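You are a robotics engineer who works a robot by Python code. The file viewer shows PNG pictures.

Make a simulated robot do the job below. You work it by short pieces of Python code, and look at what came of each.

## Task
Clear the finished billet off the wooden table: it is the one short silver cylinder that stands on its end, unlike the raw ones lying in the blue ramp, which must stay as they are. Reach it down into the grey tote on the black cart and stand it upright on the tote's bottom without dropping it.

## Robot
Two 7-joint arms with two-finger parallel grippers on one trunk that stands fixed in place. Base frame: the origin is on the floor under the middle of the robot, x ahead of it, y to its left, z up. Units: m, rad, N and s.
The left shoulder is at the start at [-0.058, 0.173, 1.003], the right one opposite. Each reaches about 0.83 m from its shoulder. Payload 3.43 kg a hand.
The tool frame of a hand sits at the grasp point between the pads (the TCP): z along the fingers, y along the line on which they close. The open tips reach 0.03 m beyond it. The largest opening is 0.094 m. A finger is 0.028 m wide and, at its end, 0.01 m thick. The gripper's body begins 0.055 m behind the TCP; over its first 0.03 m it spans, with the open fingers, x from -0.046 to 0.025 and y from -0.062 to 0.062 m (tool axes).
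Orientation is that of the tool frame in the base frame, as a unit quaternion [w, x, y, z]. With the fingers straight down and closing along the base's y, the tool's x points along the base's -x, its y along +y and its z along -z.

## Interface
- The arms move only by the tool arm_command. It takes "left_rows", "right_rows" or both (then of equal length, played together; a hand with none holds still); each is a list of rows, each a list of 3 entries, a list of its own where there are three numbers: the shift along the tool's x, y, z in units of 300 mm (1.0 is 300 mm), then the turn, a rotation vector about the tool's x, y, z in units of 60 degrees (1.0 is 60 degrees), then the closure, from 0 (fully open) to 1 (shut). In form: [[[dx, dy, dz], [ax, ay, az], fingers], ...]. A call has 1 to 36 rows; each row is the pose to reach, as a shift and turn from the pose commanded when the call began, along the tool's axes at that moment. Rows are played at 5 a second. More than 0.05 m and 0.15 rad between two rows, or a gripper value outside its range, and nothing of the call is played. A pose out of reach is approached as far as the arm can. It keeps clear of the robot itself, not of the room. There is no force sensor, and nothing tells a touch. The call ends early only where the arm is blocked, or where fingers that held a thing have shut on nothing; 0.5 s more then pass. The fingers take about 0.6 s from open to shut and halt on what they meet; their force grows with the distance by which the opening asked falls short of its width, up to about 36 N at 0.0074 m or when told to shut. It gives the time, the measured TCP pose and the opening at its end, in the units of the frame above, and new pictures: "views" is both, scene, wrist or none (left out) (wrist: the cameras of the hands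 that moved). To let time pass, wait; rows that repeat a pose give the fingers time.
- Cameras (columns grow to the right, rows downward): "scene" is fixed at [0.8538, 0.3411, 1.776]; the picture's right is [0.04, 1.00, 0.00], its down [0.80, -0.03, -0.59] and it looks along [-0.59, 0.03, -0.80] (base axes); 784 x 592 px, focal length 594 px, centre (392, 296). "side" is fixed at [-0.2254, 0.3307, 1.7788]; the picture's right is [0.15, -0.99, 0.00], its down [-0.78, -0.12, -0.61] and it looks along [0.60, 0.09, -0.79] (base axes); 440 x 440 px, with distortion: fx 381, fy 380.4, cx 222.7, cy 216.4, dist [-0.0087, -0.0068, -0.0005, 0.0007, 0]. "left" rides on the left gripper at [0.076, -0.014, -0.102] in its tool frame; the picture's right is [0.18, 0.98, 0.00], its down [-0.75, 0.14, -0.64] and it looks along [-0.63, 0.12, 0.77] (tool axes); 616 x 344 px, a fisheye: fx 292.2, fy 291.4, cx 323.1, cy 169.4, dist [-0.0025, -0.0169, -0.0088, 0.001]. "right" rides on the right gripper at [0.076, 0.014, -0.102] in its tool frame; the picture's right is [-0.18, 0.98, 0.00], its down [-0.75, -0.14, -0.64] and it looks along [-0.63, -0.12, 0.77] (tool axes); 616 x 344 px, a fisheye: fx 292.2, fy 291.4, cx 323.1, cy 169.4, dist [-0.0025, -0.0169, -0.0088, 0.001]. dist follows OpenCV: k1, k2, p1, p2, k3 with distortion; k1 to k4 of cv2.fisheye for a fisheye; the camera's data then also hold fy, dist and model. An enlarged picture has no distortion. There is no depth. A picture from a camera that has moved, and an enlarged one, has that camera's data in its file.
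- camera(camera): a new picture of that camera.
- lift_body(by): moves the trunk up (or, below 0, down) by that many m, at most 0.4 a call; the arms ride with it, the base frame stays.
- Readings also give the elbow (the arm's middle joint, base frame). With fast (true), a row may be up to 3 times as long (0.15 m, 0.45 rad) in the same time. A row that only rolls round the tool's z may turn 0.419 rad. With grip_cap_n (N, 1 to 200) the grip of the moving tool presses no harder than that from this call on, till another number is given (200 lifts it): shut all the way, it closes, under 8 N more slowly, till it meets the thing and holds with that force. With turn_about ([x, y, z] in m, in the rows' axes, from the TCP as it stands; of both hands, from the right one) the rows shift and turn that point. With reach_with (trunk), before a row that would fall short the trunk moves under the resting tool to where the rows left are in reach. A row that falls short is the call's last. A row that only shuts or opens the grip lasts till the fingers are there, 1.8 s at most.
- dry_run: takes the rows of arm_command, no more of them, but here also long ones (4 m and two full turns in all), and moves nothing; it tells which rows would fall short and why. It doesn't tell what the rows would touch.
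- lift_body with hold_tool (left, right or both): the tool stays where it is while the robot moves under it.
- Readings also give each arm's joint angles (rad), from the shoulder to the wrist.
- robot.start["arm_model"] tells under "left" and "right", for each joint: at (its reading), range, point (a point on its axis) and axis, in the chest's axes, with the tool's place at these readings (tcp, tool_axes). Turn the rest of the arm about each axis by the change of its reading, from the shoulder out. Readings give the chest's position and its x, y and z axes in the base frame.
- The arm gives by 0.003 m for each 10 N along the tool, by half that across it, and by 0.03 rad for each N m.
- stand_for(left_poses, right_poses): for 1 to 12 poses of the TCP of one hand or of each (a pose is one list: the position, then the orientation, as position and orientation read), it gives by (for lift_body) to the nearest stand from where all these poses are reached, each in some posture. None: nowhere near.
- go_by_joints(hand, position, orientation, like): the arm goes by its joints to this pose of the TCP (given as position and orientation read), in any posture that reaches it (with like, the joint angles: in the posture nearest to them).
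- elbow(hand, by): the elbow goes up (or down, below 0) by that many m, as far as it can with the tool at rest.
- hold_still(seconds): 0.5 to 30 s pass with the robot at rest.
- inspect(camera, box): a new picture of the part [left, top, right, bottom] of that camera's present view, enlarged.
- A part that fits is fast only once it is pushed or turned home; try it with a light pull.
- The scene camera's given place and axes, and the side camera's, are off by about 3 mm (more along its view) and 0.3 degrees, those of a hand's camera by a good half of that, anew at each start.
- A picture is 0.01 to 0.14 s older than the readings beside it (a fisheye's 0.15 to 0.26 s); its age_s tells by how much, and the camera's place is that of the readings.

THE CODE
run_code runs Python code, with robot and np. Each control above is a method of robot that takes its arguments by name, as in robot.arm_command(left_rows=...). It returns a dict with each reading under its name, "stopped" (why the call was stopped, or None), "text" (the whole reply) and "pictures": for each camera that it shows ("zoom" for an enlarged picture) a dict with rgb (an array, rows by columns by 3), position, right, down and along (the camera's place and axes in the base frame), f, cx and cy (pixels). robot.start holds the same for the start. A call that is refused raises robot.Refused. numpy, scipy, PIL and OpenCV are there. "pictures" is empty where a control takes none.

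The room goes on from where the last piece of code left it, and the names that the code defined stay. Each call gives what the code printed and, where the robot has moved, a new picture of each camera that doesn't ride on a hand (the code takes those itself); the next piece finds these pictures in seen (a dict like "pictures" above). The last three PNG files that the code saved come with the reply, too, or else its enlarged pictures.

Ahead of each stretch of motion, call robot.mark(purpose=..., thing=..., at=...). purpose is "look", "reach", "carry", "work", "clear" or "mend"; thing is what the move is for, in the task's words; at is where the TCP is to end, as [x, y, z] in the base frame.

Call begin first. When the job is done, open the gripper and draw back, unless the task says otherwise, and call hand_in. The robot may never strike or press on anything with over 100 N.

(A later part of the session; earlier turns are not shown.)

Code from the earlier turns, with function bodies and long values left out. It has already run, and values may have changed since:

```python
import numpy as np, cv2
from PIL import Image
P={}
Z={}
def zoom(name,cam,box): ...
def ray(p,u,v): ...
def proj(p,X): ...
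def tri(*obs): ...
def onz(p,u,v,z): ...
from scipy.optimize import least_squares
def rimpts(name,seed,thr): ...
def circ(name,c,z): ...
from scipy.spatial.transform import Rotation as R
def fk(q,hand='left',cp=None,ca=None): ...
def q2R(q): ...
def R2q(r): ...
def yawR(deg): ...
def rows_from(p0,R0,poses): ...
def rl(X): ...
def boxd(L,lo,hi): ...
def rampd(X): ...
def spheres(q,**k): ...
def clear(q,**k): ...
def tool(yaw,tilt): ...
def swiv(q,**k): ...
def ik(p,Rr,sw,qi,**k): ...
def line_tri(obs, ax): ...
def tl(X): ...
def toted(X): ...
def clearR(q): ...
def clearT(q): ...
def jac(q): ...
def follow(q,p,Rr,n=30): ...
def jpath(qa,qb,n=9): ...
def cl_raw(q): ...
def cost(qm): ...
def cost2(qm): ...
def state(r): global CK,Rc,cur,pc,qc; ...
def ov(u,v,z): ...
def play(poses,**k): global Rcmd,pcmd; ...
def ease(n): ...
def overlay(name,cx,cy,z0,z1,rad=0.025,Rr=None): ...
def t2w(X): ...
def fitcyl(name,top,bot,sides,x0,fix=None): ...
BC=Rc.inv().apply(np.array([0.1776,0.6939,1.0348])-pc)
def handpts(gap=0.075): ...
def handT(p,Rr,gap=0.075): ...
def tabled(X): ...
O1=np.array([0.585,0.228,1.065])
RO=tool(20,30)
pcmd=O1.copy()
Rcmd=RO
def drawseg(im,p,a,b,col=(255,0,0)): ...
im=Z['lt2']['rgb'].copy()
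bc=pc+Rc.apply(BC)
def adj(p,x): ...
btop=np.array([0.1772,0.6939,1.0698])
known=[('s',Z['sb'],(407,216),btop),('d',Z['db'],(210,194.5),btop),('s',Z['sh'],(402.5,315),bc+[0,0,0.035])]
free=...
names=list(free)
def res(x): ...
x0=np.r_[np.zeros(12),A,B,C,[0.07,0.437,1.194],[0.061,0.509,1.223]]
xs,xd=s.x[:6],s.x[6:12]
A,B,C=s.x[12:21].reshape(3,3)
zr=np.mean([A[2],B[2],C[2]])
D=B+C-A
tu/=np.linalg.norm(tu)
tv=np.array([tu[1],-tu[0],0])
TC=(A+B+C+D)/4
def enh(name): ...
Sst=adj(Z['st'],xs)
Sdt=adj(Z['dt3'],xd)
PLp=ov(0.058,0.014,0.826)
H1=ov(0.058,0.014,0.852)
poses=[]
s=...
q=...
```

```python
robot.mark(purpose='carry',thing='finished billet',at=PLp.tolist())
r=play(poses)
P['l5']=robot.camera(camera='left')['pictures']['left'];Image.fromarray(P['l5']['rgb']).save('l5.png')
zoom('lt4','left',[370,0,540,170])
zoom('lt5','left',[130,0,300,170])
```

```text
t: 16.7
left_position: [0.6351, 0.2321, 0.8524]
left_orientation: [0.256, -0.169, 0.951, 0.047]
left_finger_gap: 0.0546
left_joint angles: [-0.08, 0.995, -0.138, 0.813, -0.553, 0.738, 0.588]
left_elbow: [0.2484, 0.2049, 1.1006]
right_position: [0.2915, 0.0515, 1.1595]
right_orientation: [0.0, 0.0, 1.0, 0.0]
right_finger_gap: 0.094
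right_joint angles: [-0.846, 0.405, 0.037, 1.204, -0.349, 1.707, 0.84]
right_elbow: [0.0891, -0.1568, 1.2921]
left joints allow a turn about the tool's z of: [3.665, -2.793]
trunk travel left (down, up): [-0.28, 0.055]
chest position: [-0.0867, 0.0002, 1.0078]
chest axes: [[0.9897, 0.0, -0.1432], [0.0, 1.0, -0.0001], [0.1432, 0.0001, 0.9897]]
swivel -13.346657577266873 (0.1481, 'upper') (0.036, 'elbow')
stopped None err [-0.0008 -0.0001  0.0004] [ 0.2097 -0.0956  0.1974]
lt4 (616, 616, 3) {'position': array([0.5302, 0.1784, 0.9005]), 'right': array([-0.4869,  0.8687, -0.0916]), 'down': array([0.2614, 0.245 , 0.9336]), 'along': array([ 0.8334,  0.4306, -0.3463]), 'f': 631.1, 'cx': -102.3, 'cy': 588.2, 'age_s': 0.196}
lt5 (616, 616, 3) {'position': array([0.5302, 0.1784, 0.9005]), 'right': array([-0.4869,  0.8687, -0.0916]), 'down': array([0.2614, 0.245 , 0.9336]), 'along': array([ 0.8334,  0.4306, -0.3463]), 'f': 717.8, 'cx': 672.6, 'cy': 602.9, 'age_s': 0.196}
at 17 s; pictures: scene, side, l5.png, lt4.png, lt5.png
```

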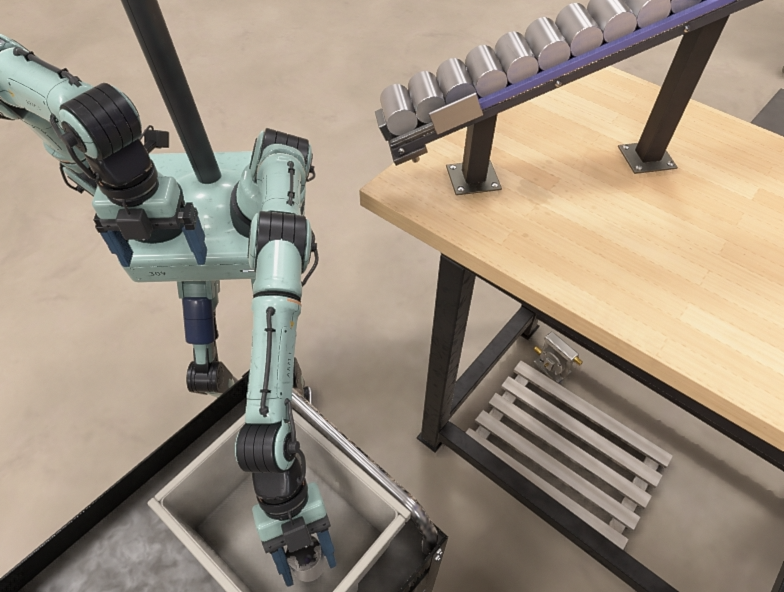

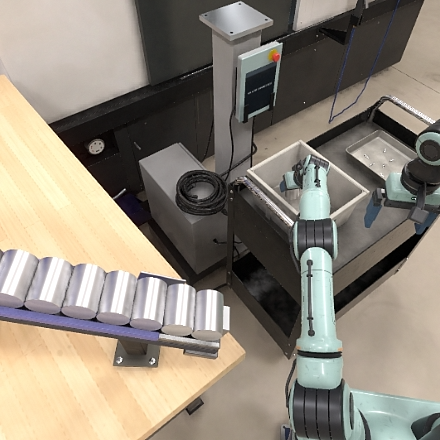

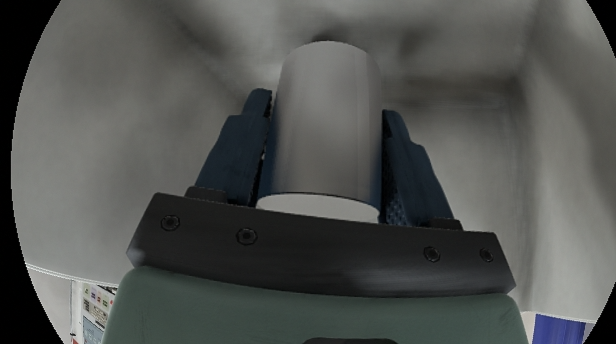

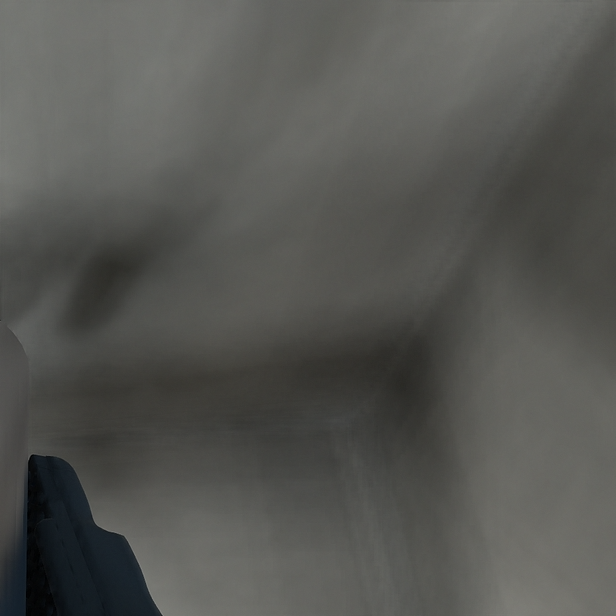

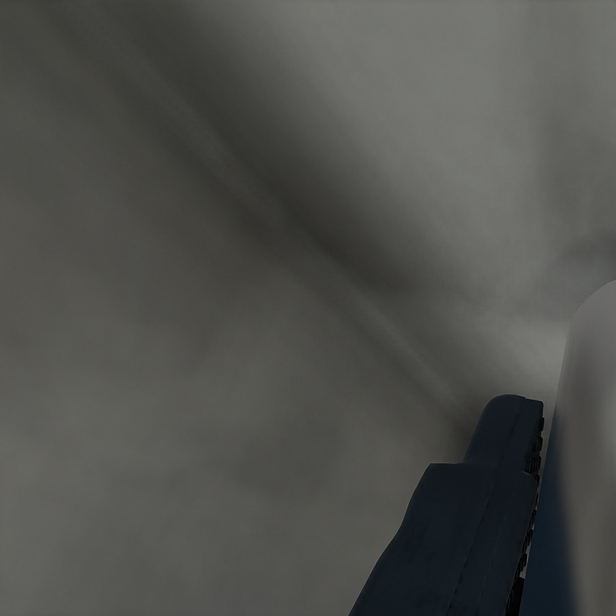

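```python
def onplane(p,u,v,k,val):
    o,d=ray(p,u,v);ax=[tu,tv][k];t=(val-tl(o)[k])/(d@ax);return tl(o+t*d)
for val in (0.092,0.096): print('BD',val,[onplane(Z['lt5'],*p,1,val)[2].round(4) for p in [(180,120),(380,330),(450,395)]])
for val in (-0.092,-0.096): print('AC',val,[onplane(Z['lt4'],*p,1,val)[2].round(4) for p in [(590,40),(490,200),(440,280)]])
for val in (0.122,0.128): print('CD',val,[onplane(Z['lt4'],*p,0,val)[2].round(4) for p in [(100,435),(300,420),(200,380)]])
for val in (-0.102,-0.108): print('ribs AC',[onplane(Z[n],*p,1,val) for n,p in [('lt1',(272,377)),('lt1',(328,475)),('lh',(321,295)),('lh',(416,391))]])
for val in (-0.13,-0.137): print('ribs AB',[onplane(p,*uv,0,val) for p,uv in [(Sdt,(277,363)),(Z['rh'],(88,418))]])
for n in ['lt4','lt5']:
    g=cv2.cvtColor(Z[n]['rgb'],cv2.COLOR_RGB2GRAY).astype(np.float32)
    h=cv2.GaussianBlur(g,(0,0),1.5)/(cv2.GaussianBlur(g,(0,0),10)+0.01)
    Image.fromarray(np.clip((h-1)*2500+128,0,255).astype(np.uint8)).save(n+'_e.png')
zoom('sh2','scene',[215,480,365,592])
```

```text
BD 0.092 [np.float64(0.7872), np.float64(0.787), np.float64(0.7846)]
BD 0.096 [np.float64(0.7834), np.float64(0.7831), np.float64(0.7806)]
AC -0.092 [np.float64(0.7897), np.float64(0.7887), np.float64(0.788)]
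AC -0.096 [np.float64(0.783), np.float64(0.782), np.float64(0.7812)]
CD 0.122 [np.float64(0.7821), np.float64(0.7831), np.float64(0.7656)]
CD 0.128 [np.float64(0.778), np.float64(0.7791), np.float64(0.7609)]
ribs AC [array([-0.0584, -0.102 ,  0.7794]), array([ 0.0602, -0.102 ,  0.7814]), array([-0.0619, -0.102 ,  0.7761]), array([ 0.0531, -0.102 ,  0.7745])]
ribs AC [array([-0.0592, -0.108 ,  0.7883]), array([ 0.0572, -0.108 ,  0.7901]), array([-0.0644, -0.108 ,  0.7873]), array([ 0.0482, -0.108 ,  0.7858])]
ribs AB [array([-0.13  , -0.0056,  0.7798]), array([-0.13  , -0.0135,  0.7895])]
ribs AB [array([-0.137 , -0.0198,  0.8008]), array([-0.137 , -0.0186,  0.8045])]
sh2 (592, 784, 3) {'position': array([0.8538, 0.3411, 1.776 ]), 'right': array([0.0432, 0.9991, 0.    ]), 'down': array([ 0.8039, -0.0348, -0.5938]), 'along': array([-0.5932,  0.0257, -0.8046]), 'f': 3106.3, 'cx': 925.1, 'cy': -955.1, 'age_s': 0.107}
at 17 s; pictures: lt4_e.png, lt5_e.png, sh2.png
```

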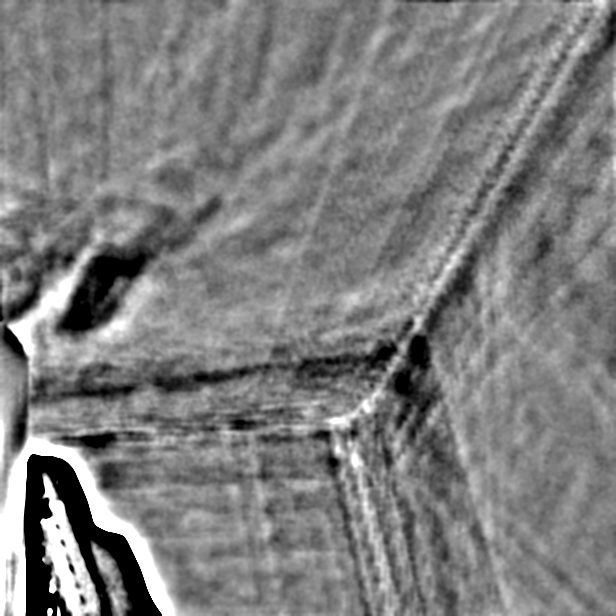

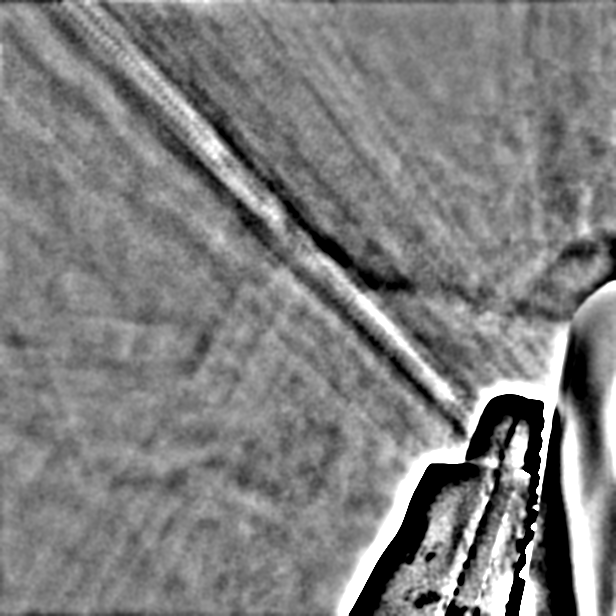

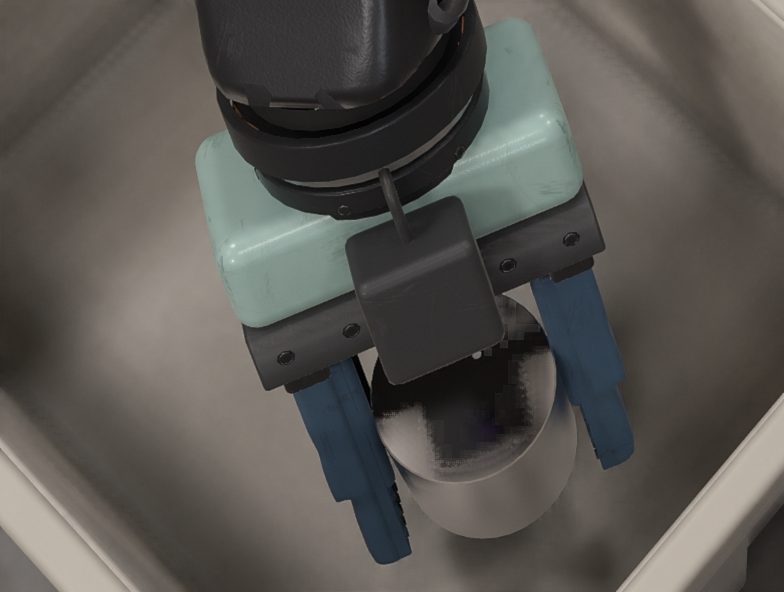

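```python
zoom('lbA','left',[220,0,425,205])
PLp[2]=0.8235
robot.mark(purpose='carry',thing='finished billet',at=PLp.tolist())
r=play([(H1+(PLp-H1)*s,RO,1.0) for s in [0.15,0.38,0.58,0.73,0.84,0.93,1.0]])
zoom('lbB','left',[220,0,425,205])
zoom('sh3','scene',[260,520,355,592])
```

```text
lbA (616, 616, 3) {'position': array([0.5302, 0.1784, 0.9005]), 'right': array([-0.4869,  0.8687, -0.0916]), 'down': array([0.2614, 0.245 , 0.9336]), 'along': array([ 0.8334,  0.4306, -0.3463]), 'f': 733.1, 'cx': 309.9, 'cy': 516.2, 'age_s': 0.196}
t: 18.5
left_position: [0.6363, 0.2315, 0.8302]
left_orientation: [0.26, -0.167, 0.95, 0.047]
left_finger_gap: 0.0546
left_joint angles: [-0.075, 1.028, -0.154, 0.822, -0.562, 0.691, 0.609]
left_elbow: [0.253, 0.2068, 1.0928]
right_position: [0.2907, 0.0512, 1.1596]
right_orientation: [0.0, 0.0, 1.0, 0.0]
right_finger_gap: 0.094
right_joint angles: [-0.846, 0.405, 0.037, 1.206, -0.349, 1.705, 0.841]
right_elbow: [0.0891, -0.1568, 1.2921]
left joints allow a turn about the tool's z of: [3.84, -2.793]
trunk travel left (down, up): [-0.28, 0.055]
chest position: [-0.0873, -0.0001, 1.0078]
chest axes: [[0.9898, 0.0, -0.1424], [0.0, 1.0, 0.0002], [0.1424, -0.0002, 0.9898]]
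swivel -12.327504622250643 (0.1514, 'upper') (0.037, 'elbow')
stopped None err [ 0.0004 -0.0007  0.0067] [ 0.3502 -0.5505 -0.0219]
lbB (616, 616, 3) {'position': array([0.5305, 0.1793, 0.8771]), 'right': array([-0.4849,  0.8698, -0.091 ]), 'down': array([0.2582, 0.2417, 0.9353]), 'along': array([ 0.8357,  0.43  , -0.3417]), 'f': 733.1, 'cx': 309.9, 'cy': 516.2, 'age_s': 0.173}
sh3 (592, 784, 3) {'position': array([0.8538, 0.3411, 1.776 ]), 'right': array([0.0432, 0.9991, 0.    ]), 'down': array([ 0.8039, -0.0348, -0.5938]), 'along': array([-0.5932,  0.0257, -0.8046]), 'f': 4886.6, 'cx': 1086.8, 'cy': -1841.8, 'age_s': 0.116}
at 18 s; pictures: scene, side, lbA.png, lbB.png, sh3.png
```

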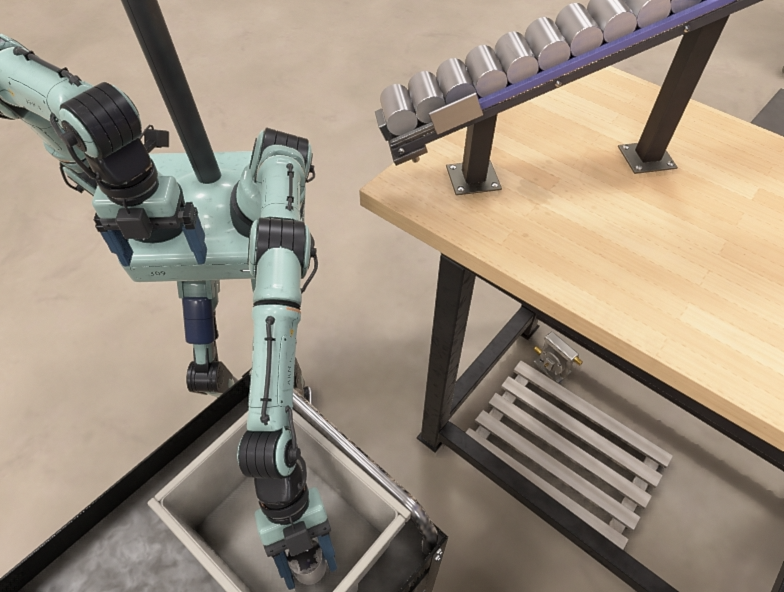

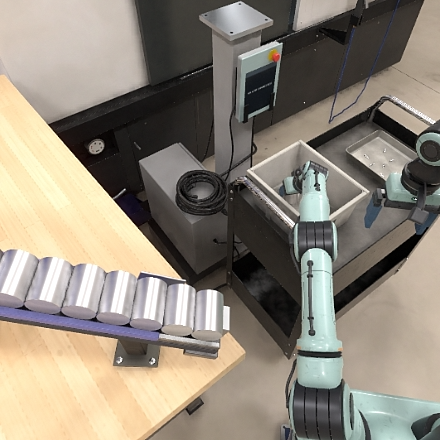

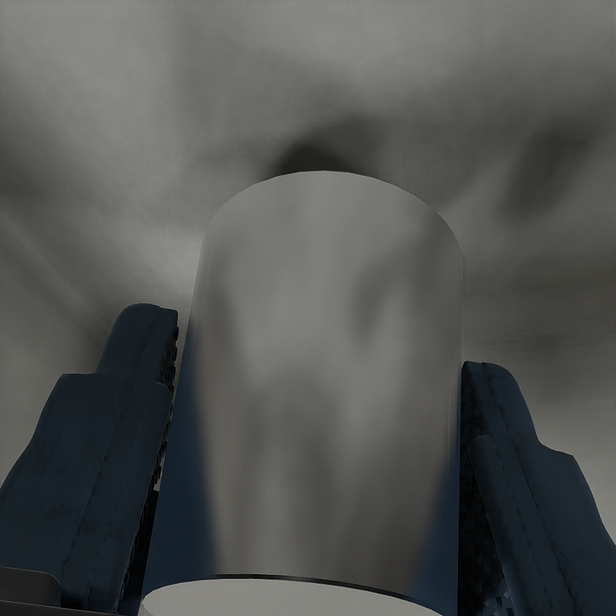

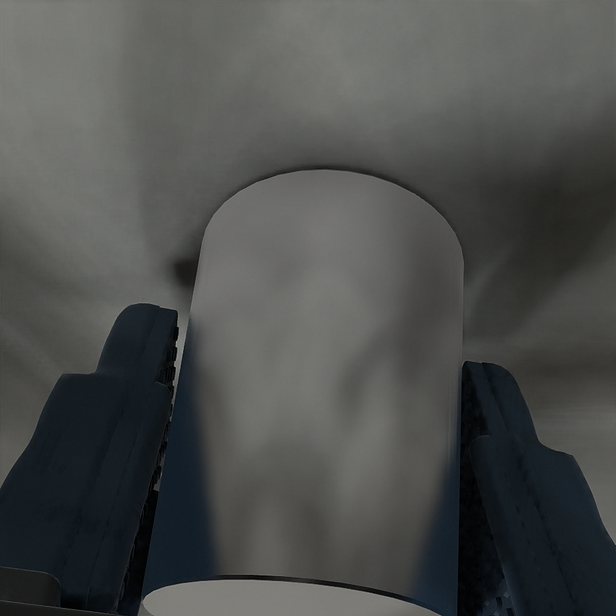

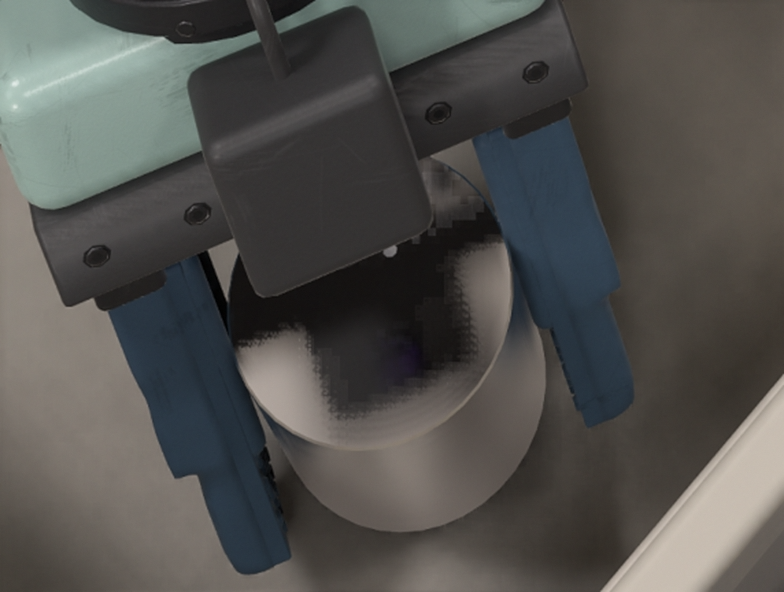

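```python
REL=PLp.copy();REL[2]=0.8285
END=np.array([0.575,0.228,1.07])
out=[]
for s in ease(12):
    h=max(0,(s-0.3)/0.7)**1.7
    p=REL+(END-REL)*np.array([h,h,s])
    out.append((p,RO,0.17*float(np.clip((1.03-p[2])/0.06,0,1))))
d=robot.dry_run(left_rows=rows_from(pcmd,Rcmd,[(REL,RO,1.0),(REL,RO,0.17)]+out));print(d['text'])
mc=min(min(handT(p,Rr,0.094*(1-g)).values()) for p,Rr,g in out);print('min clearance',mc)
if d['text'].startswith('every row') and mc>0.012:
    robot.mark(purpose='clear',thing='finished billet',at=END.tolist())
    r=play([(REL,RO,1.0),(REL,RO,0.17)])
    if r['left_finger_gap']>0.07 and r['stopped'] is None:
        r=play(out)
    zoom('sf','scene',[130,350,460,592])
    zoom('df','side',[245,130,375,260])
```

```text
every row is in reach
min clearance 0.022
t: 19.2
left_position: [0.635, 0.2317, 0.8286]
left_orientation: [0.253, -0.167, 0.952, 0.044]
left_finger_gap: 0.0778
left_joint angles: [-0.068, 1.03, -0.145, 0.817, -0.553, 0.7, 0.599]
left_elbow: [0.2525, 0.2051, 1.0922]
right_position: [0.2911, 0.0514, 1.1597]
right_orientation: [0.0, 0.0, 1.0, 0.0]
right_finger_gap: 0.094
right_joint angles: [-0.846, 0.405, 0.037, 1.204, -0.349, 1.707, 0.84]
right_elbow: [0.0891, -0.1568, 1.2921]
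left joints allow a turn about the tool's z of: [3.84, -2.793]
trunk travel left (down, up): [-0.28, 0.055]
chest position: [-0.0871, 0.0001, 1.0077]
chest axes: [[0.9897, 0.0, -0.1428], [0.0, 1.0, 0.0], [0.1428, 0.0, 0.9897]]
swivel -12.748486001216328 (0.1509, 'upper') (0.039, 'elbow')
stopped None err [-0.0009 -0.0005  0.0001] [-0.1216  0.2132 -0.1119]
t: 22.0
left_position: [0.5753, 0.2268, 1.07]
left_orientation: [0.254, -0.167, 0.952, 0.043]
left_finger_gap: 0.0939
left_joint angles: [-0.244, 0.597, -0.133, 0.899, -0.536, 1.086, 0.517]
left_elbow: [0.1789, 0.2156, 1.2208]
right_position: [0.2912, 0.0514, 1.1596]
right_orientation: [0.0, 0.0, 1.0, 0.0]
right_finger_gap: 0.094
right_joint angles: [-0.846, 0.405, 0.037, 1.204, -0.349, 1.707, 0.84]
right_elbow: [0.0891, -0.1568, 1.2921]
left joints allow a turn about the tool's z of: [3.665, -2.618]
trunk travel left (down, up): [-0.28, 0.055]
chest position: [-0.0869, 0.0001, 1.0077]
chest axes: [[0.9897, 0.0, -0.1429], [0.0, 1.0, 0.0], [0.1429, 0.0, 0.9897]]
swivel -18.25296262834443 (0.117, 'upper') (0.039, 'fore')
stopped None err [ 0.0003 -0.0012  0.    ] [-0.2113  0.0849 -0.1463]
sf (592, 784, 3) {'position': array([0.8538, 0.3411, 1.776 ]), 'right': array([0.0432, 0.9991, 0.    ]), 'down': array([ 0.8039, -0.0348, -0.5938]), 'along': array([-0.5932,  0.0257, -0.8046]), 'f': 1412.0, 'cx': 622.4, 'cy': -111.2, 'age_s': 0.119}
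df (440, 440, 3) {'position': array([-0.2254,  0.3307,  1.7788]), 'right': array([ 0.1537, -0.9881,  0.    ]), 'down': array([-0.7846, -0.122 , -0.6079]), 'along': array([ 0.6007,  0.0934, -0.794 ]), 'f': 1285.2, 'cx': -74.8, 'cy': 292.2, 'age_s': 0.132}
at 22 s; pictures: scene, side, sf.png, df.png
```

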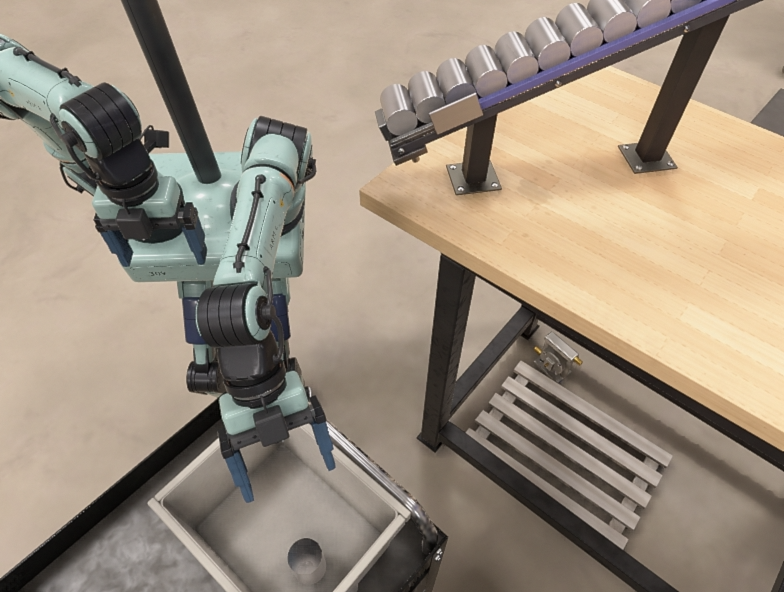

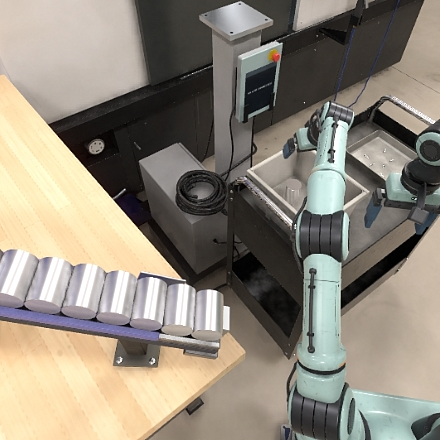

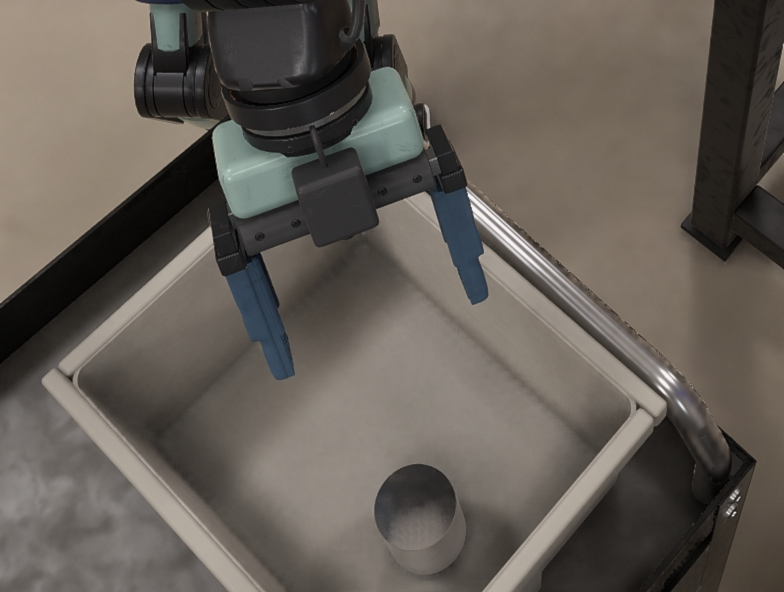

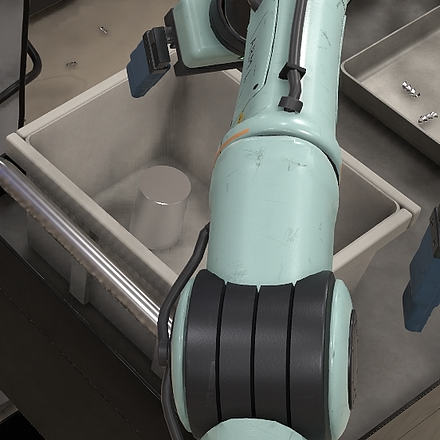

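Request:
hand_in()

```text
Handed in.
```

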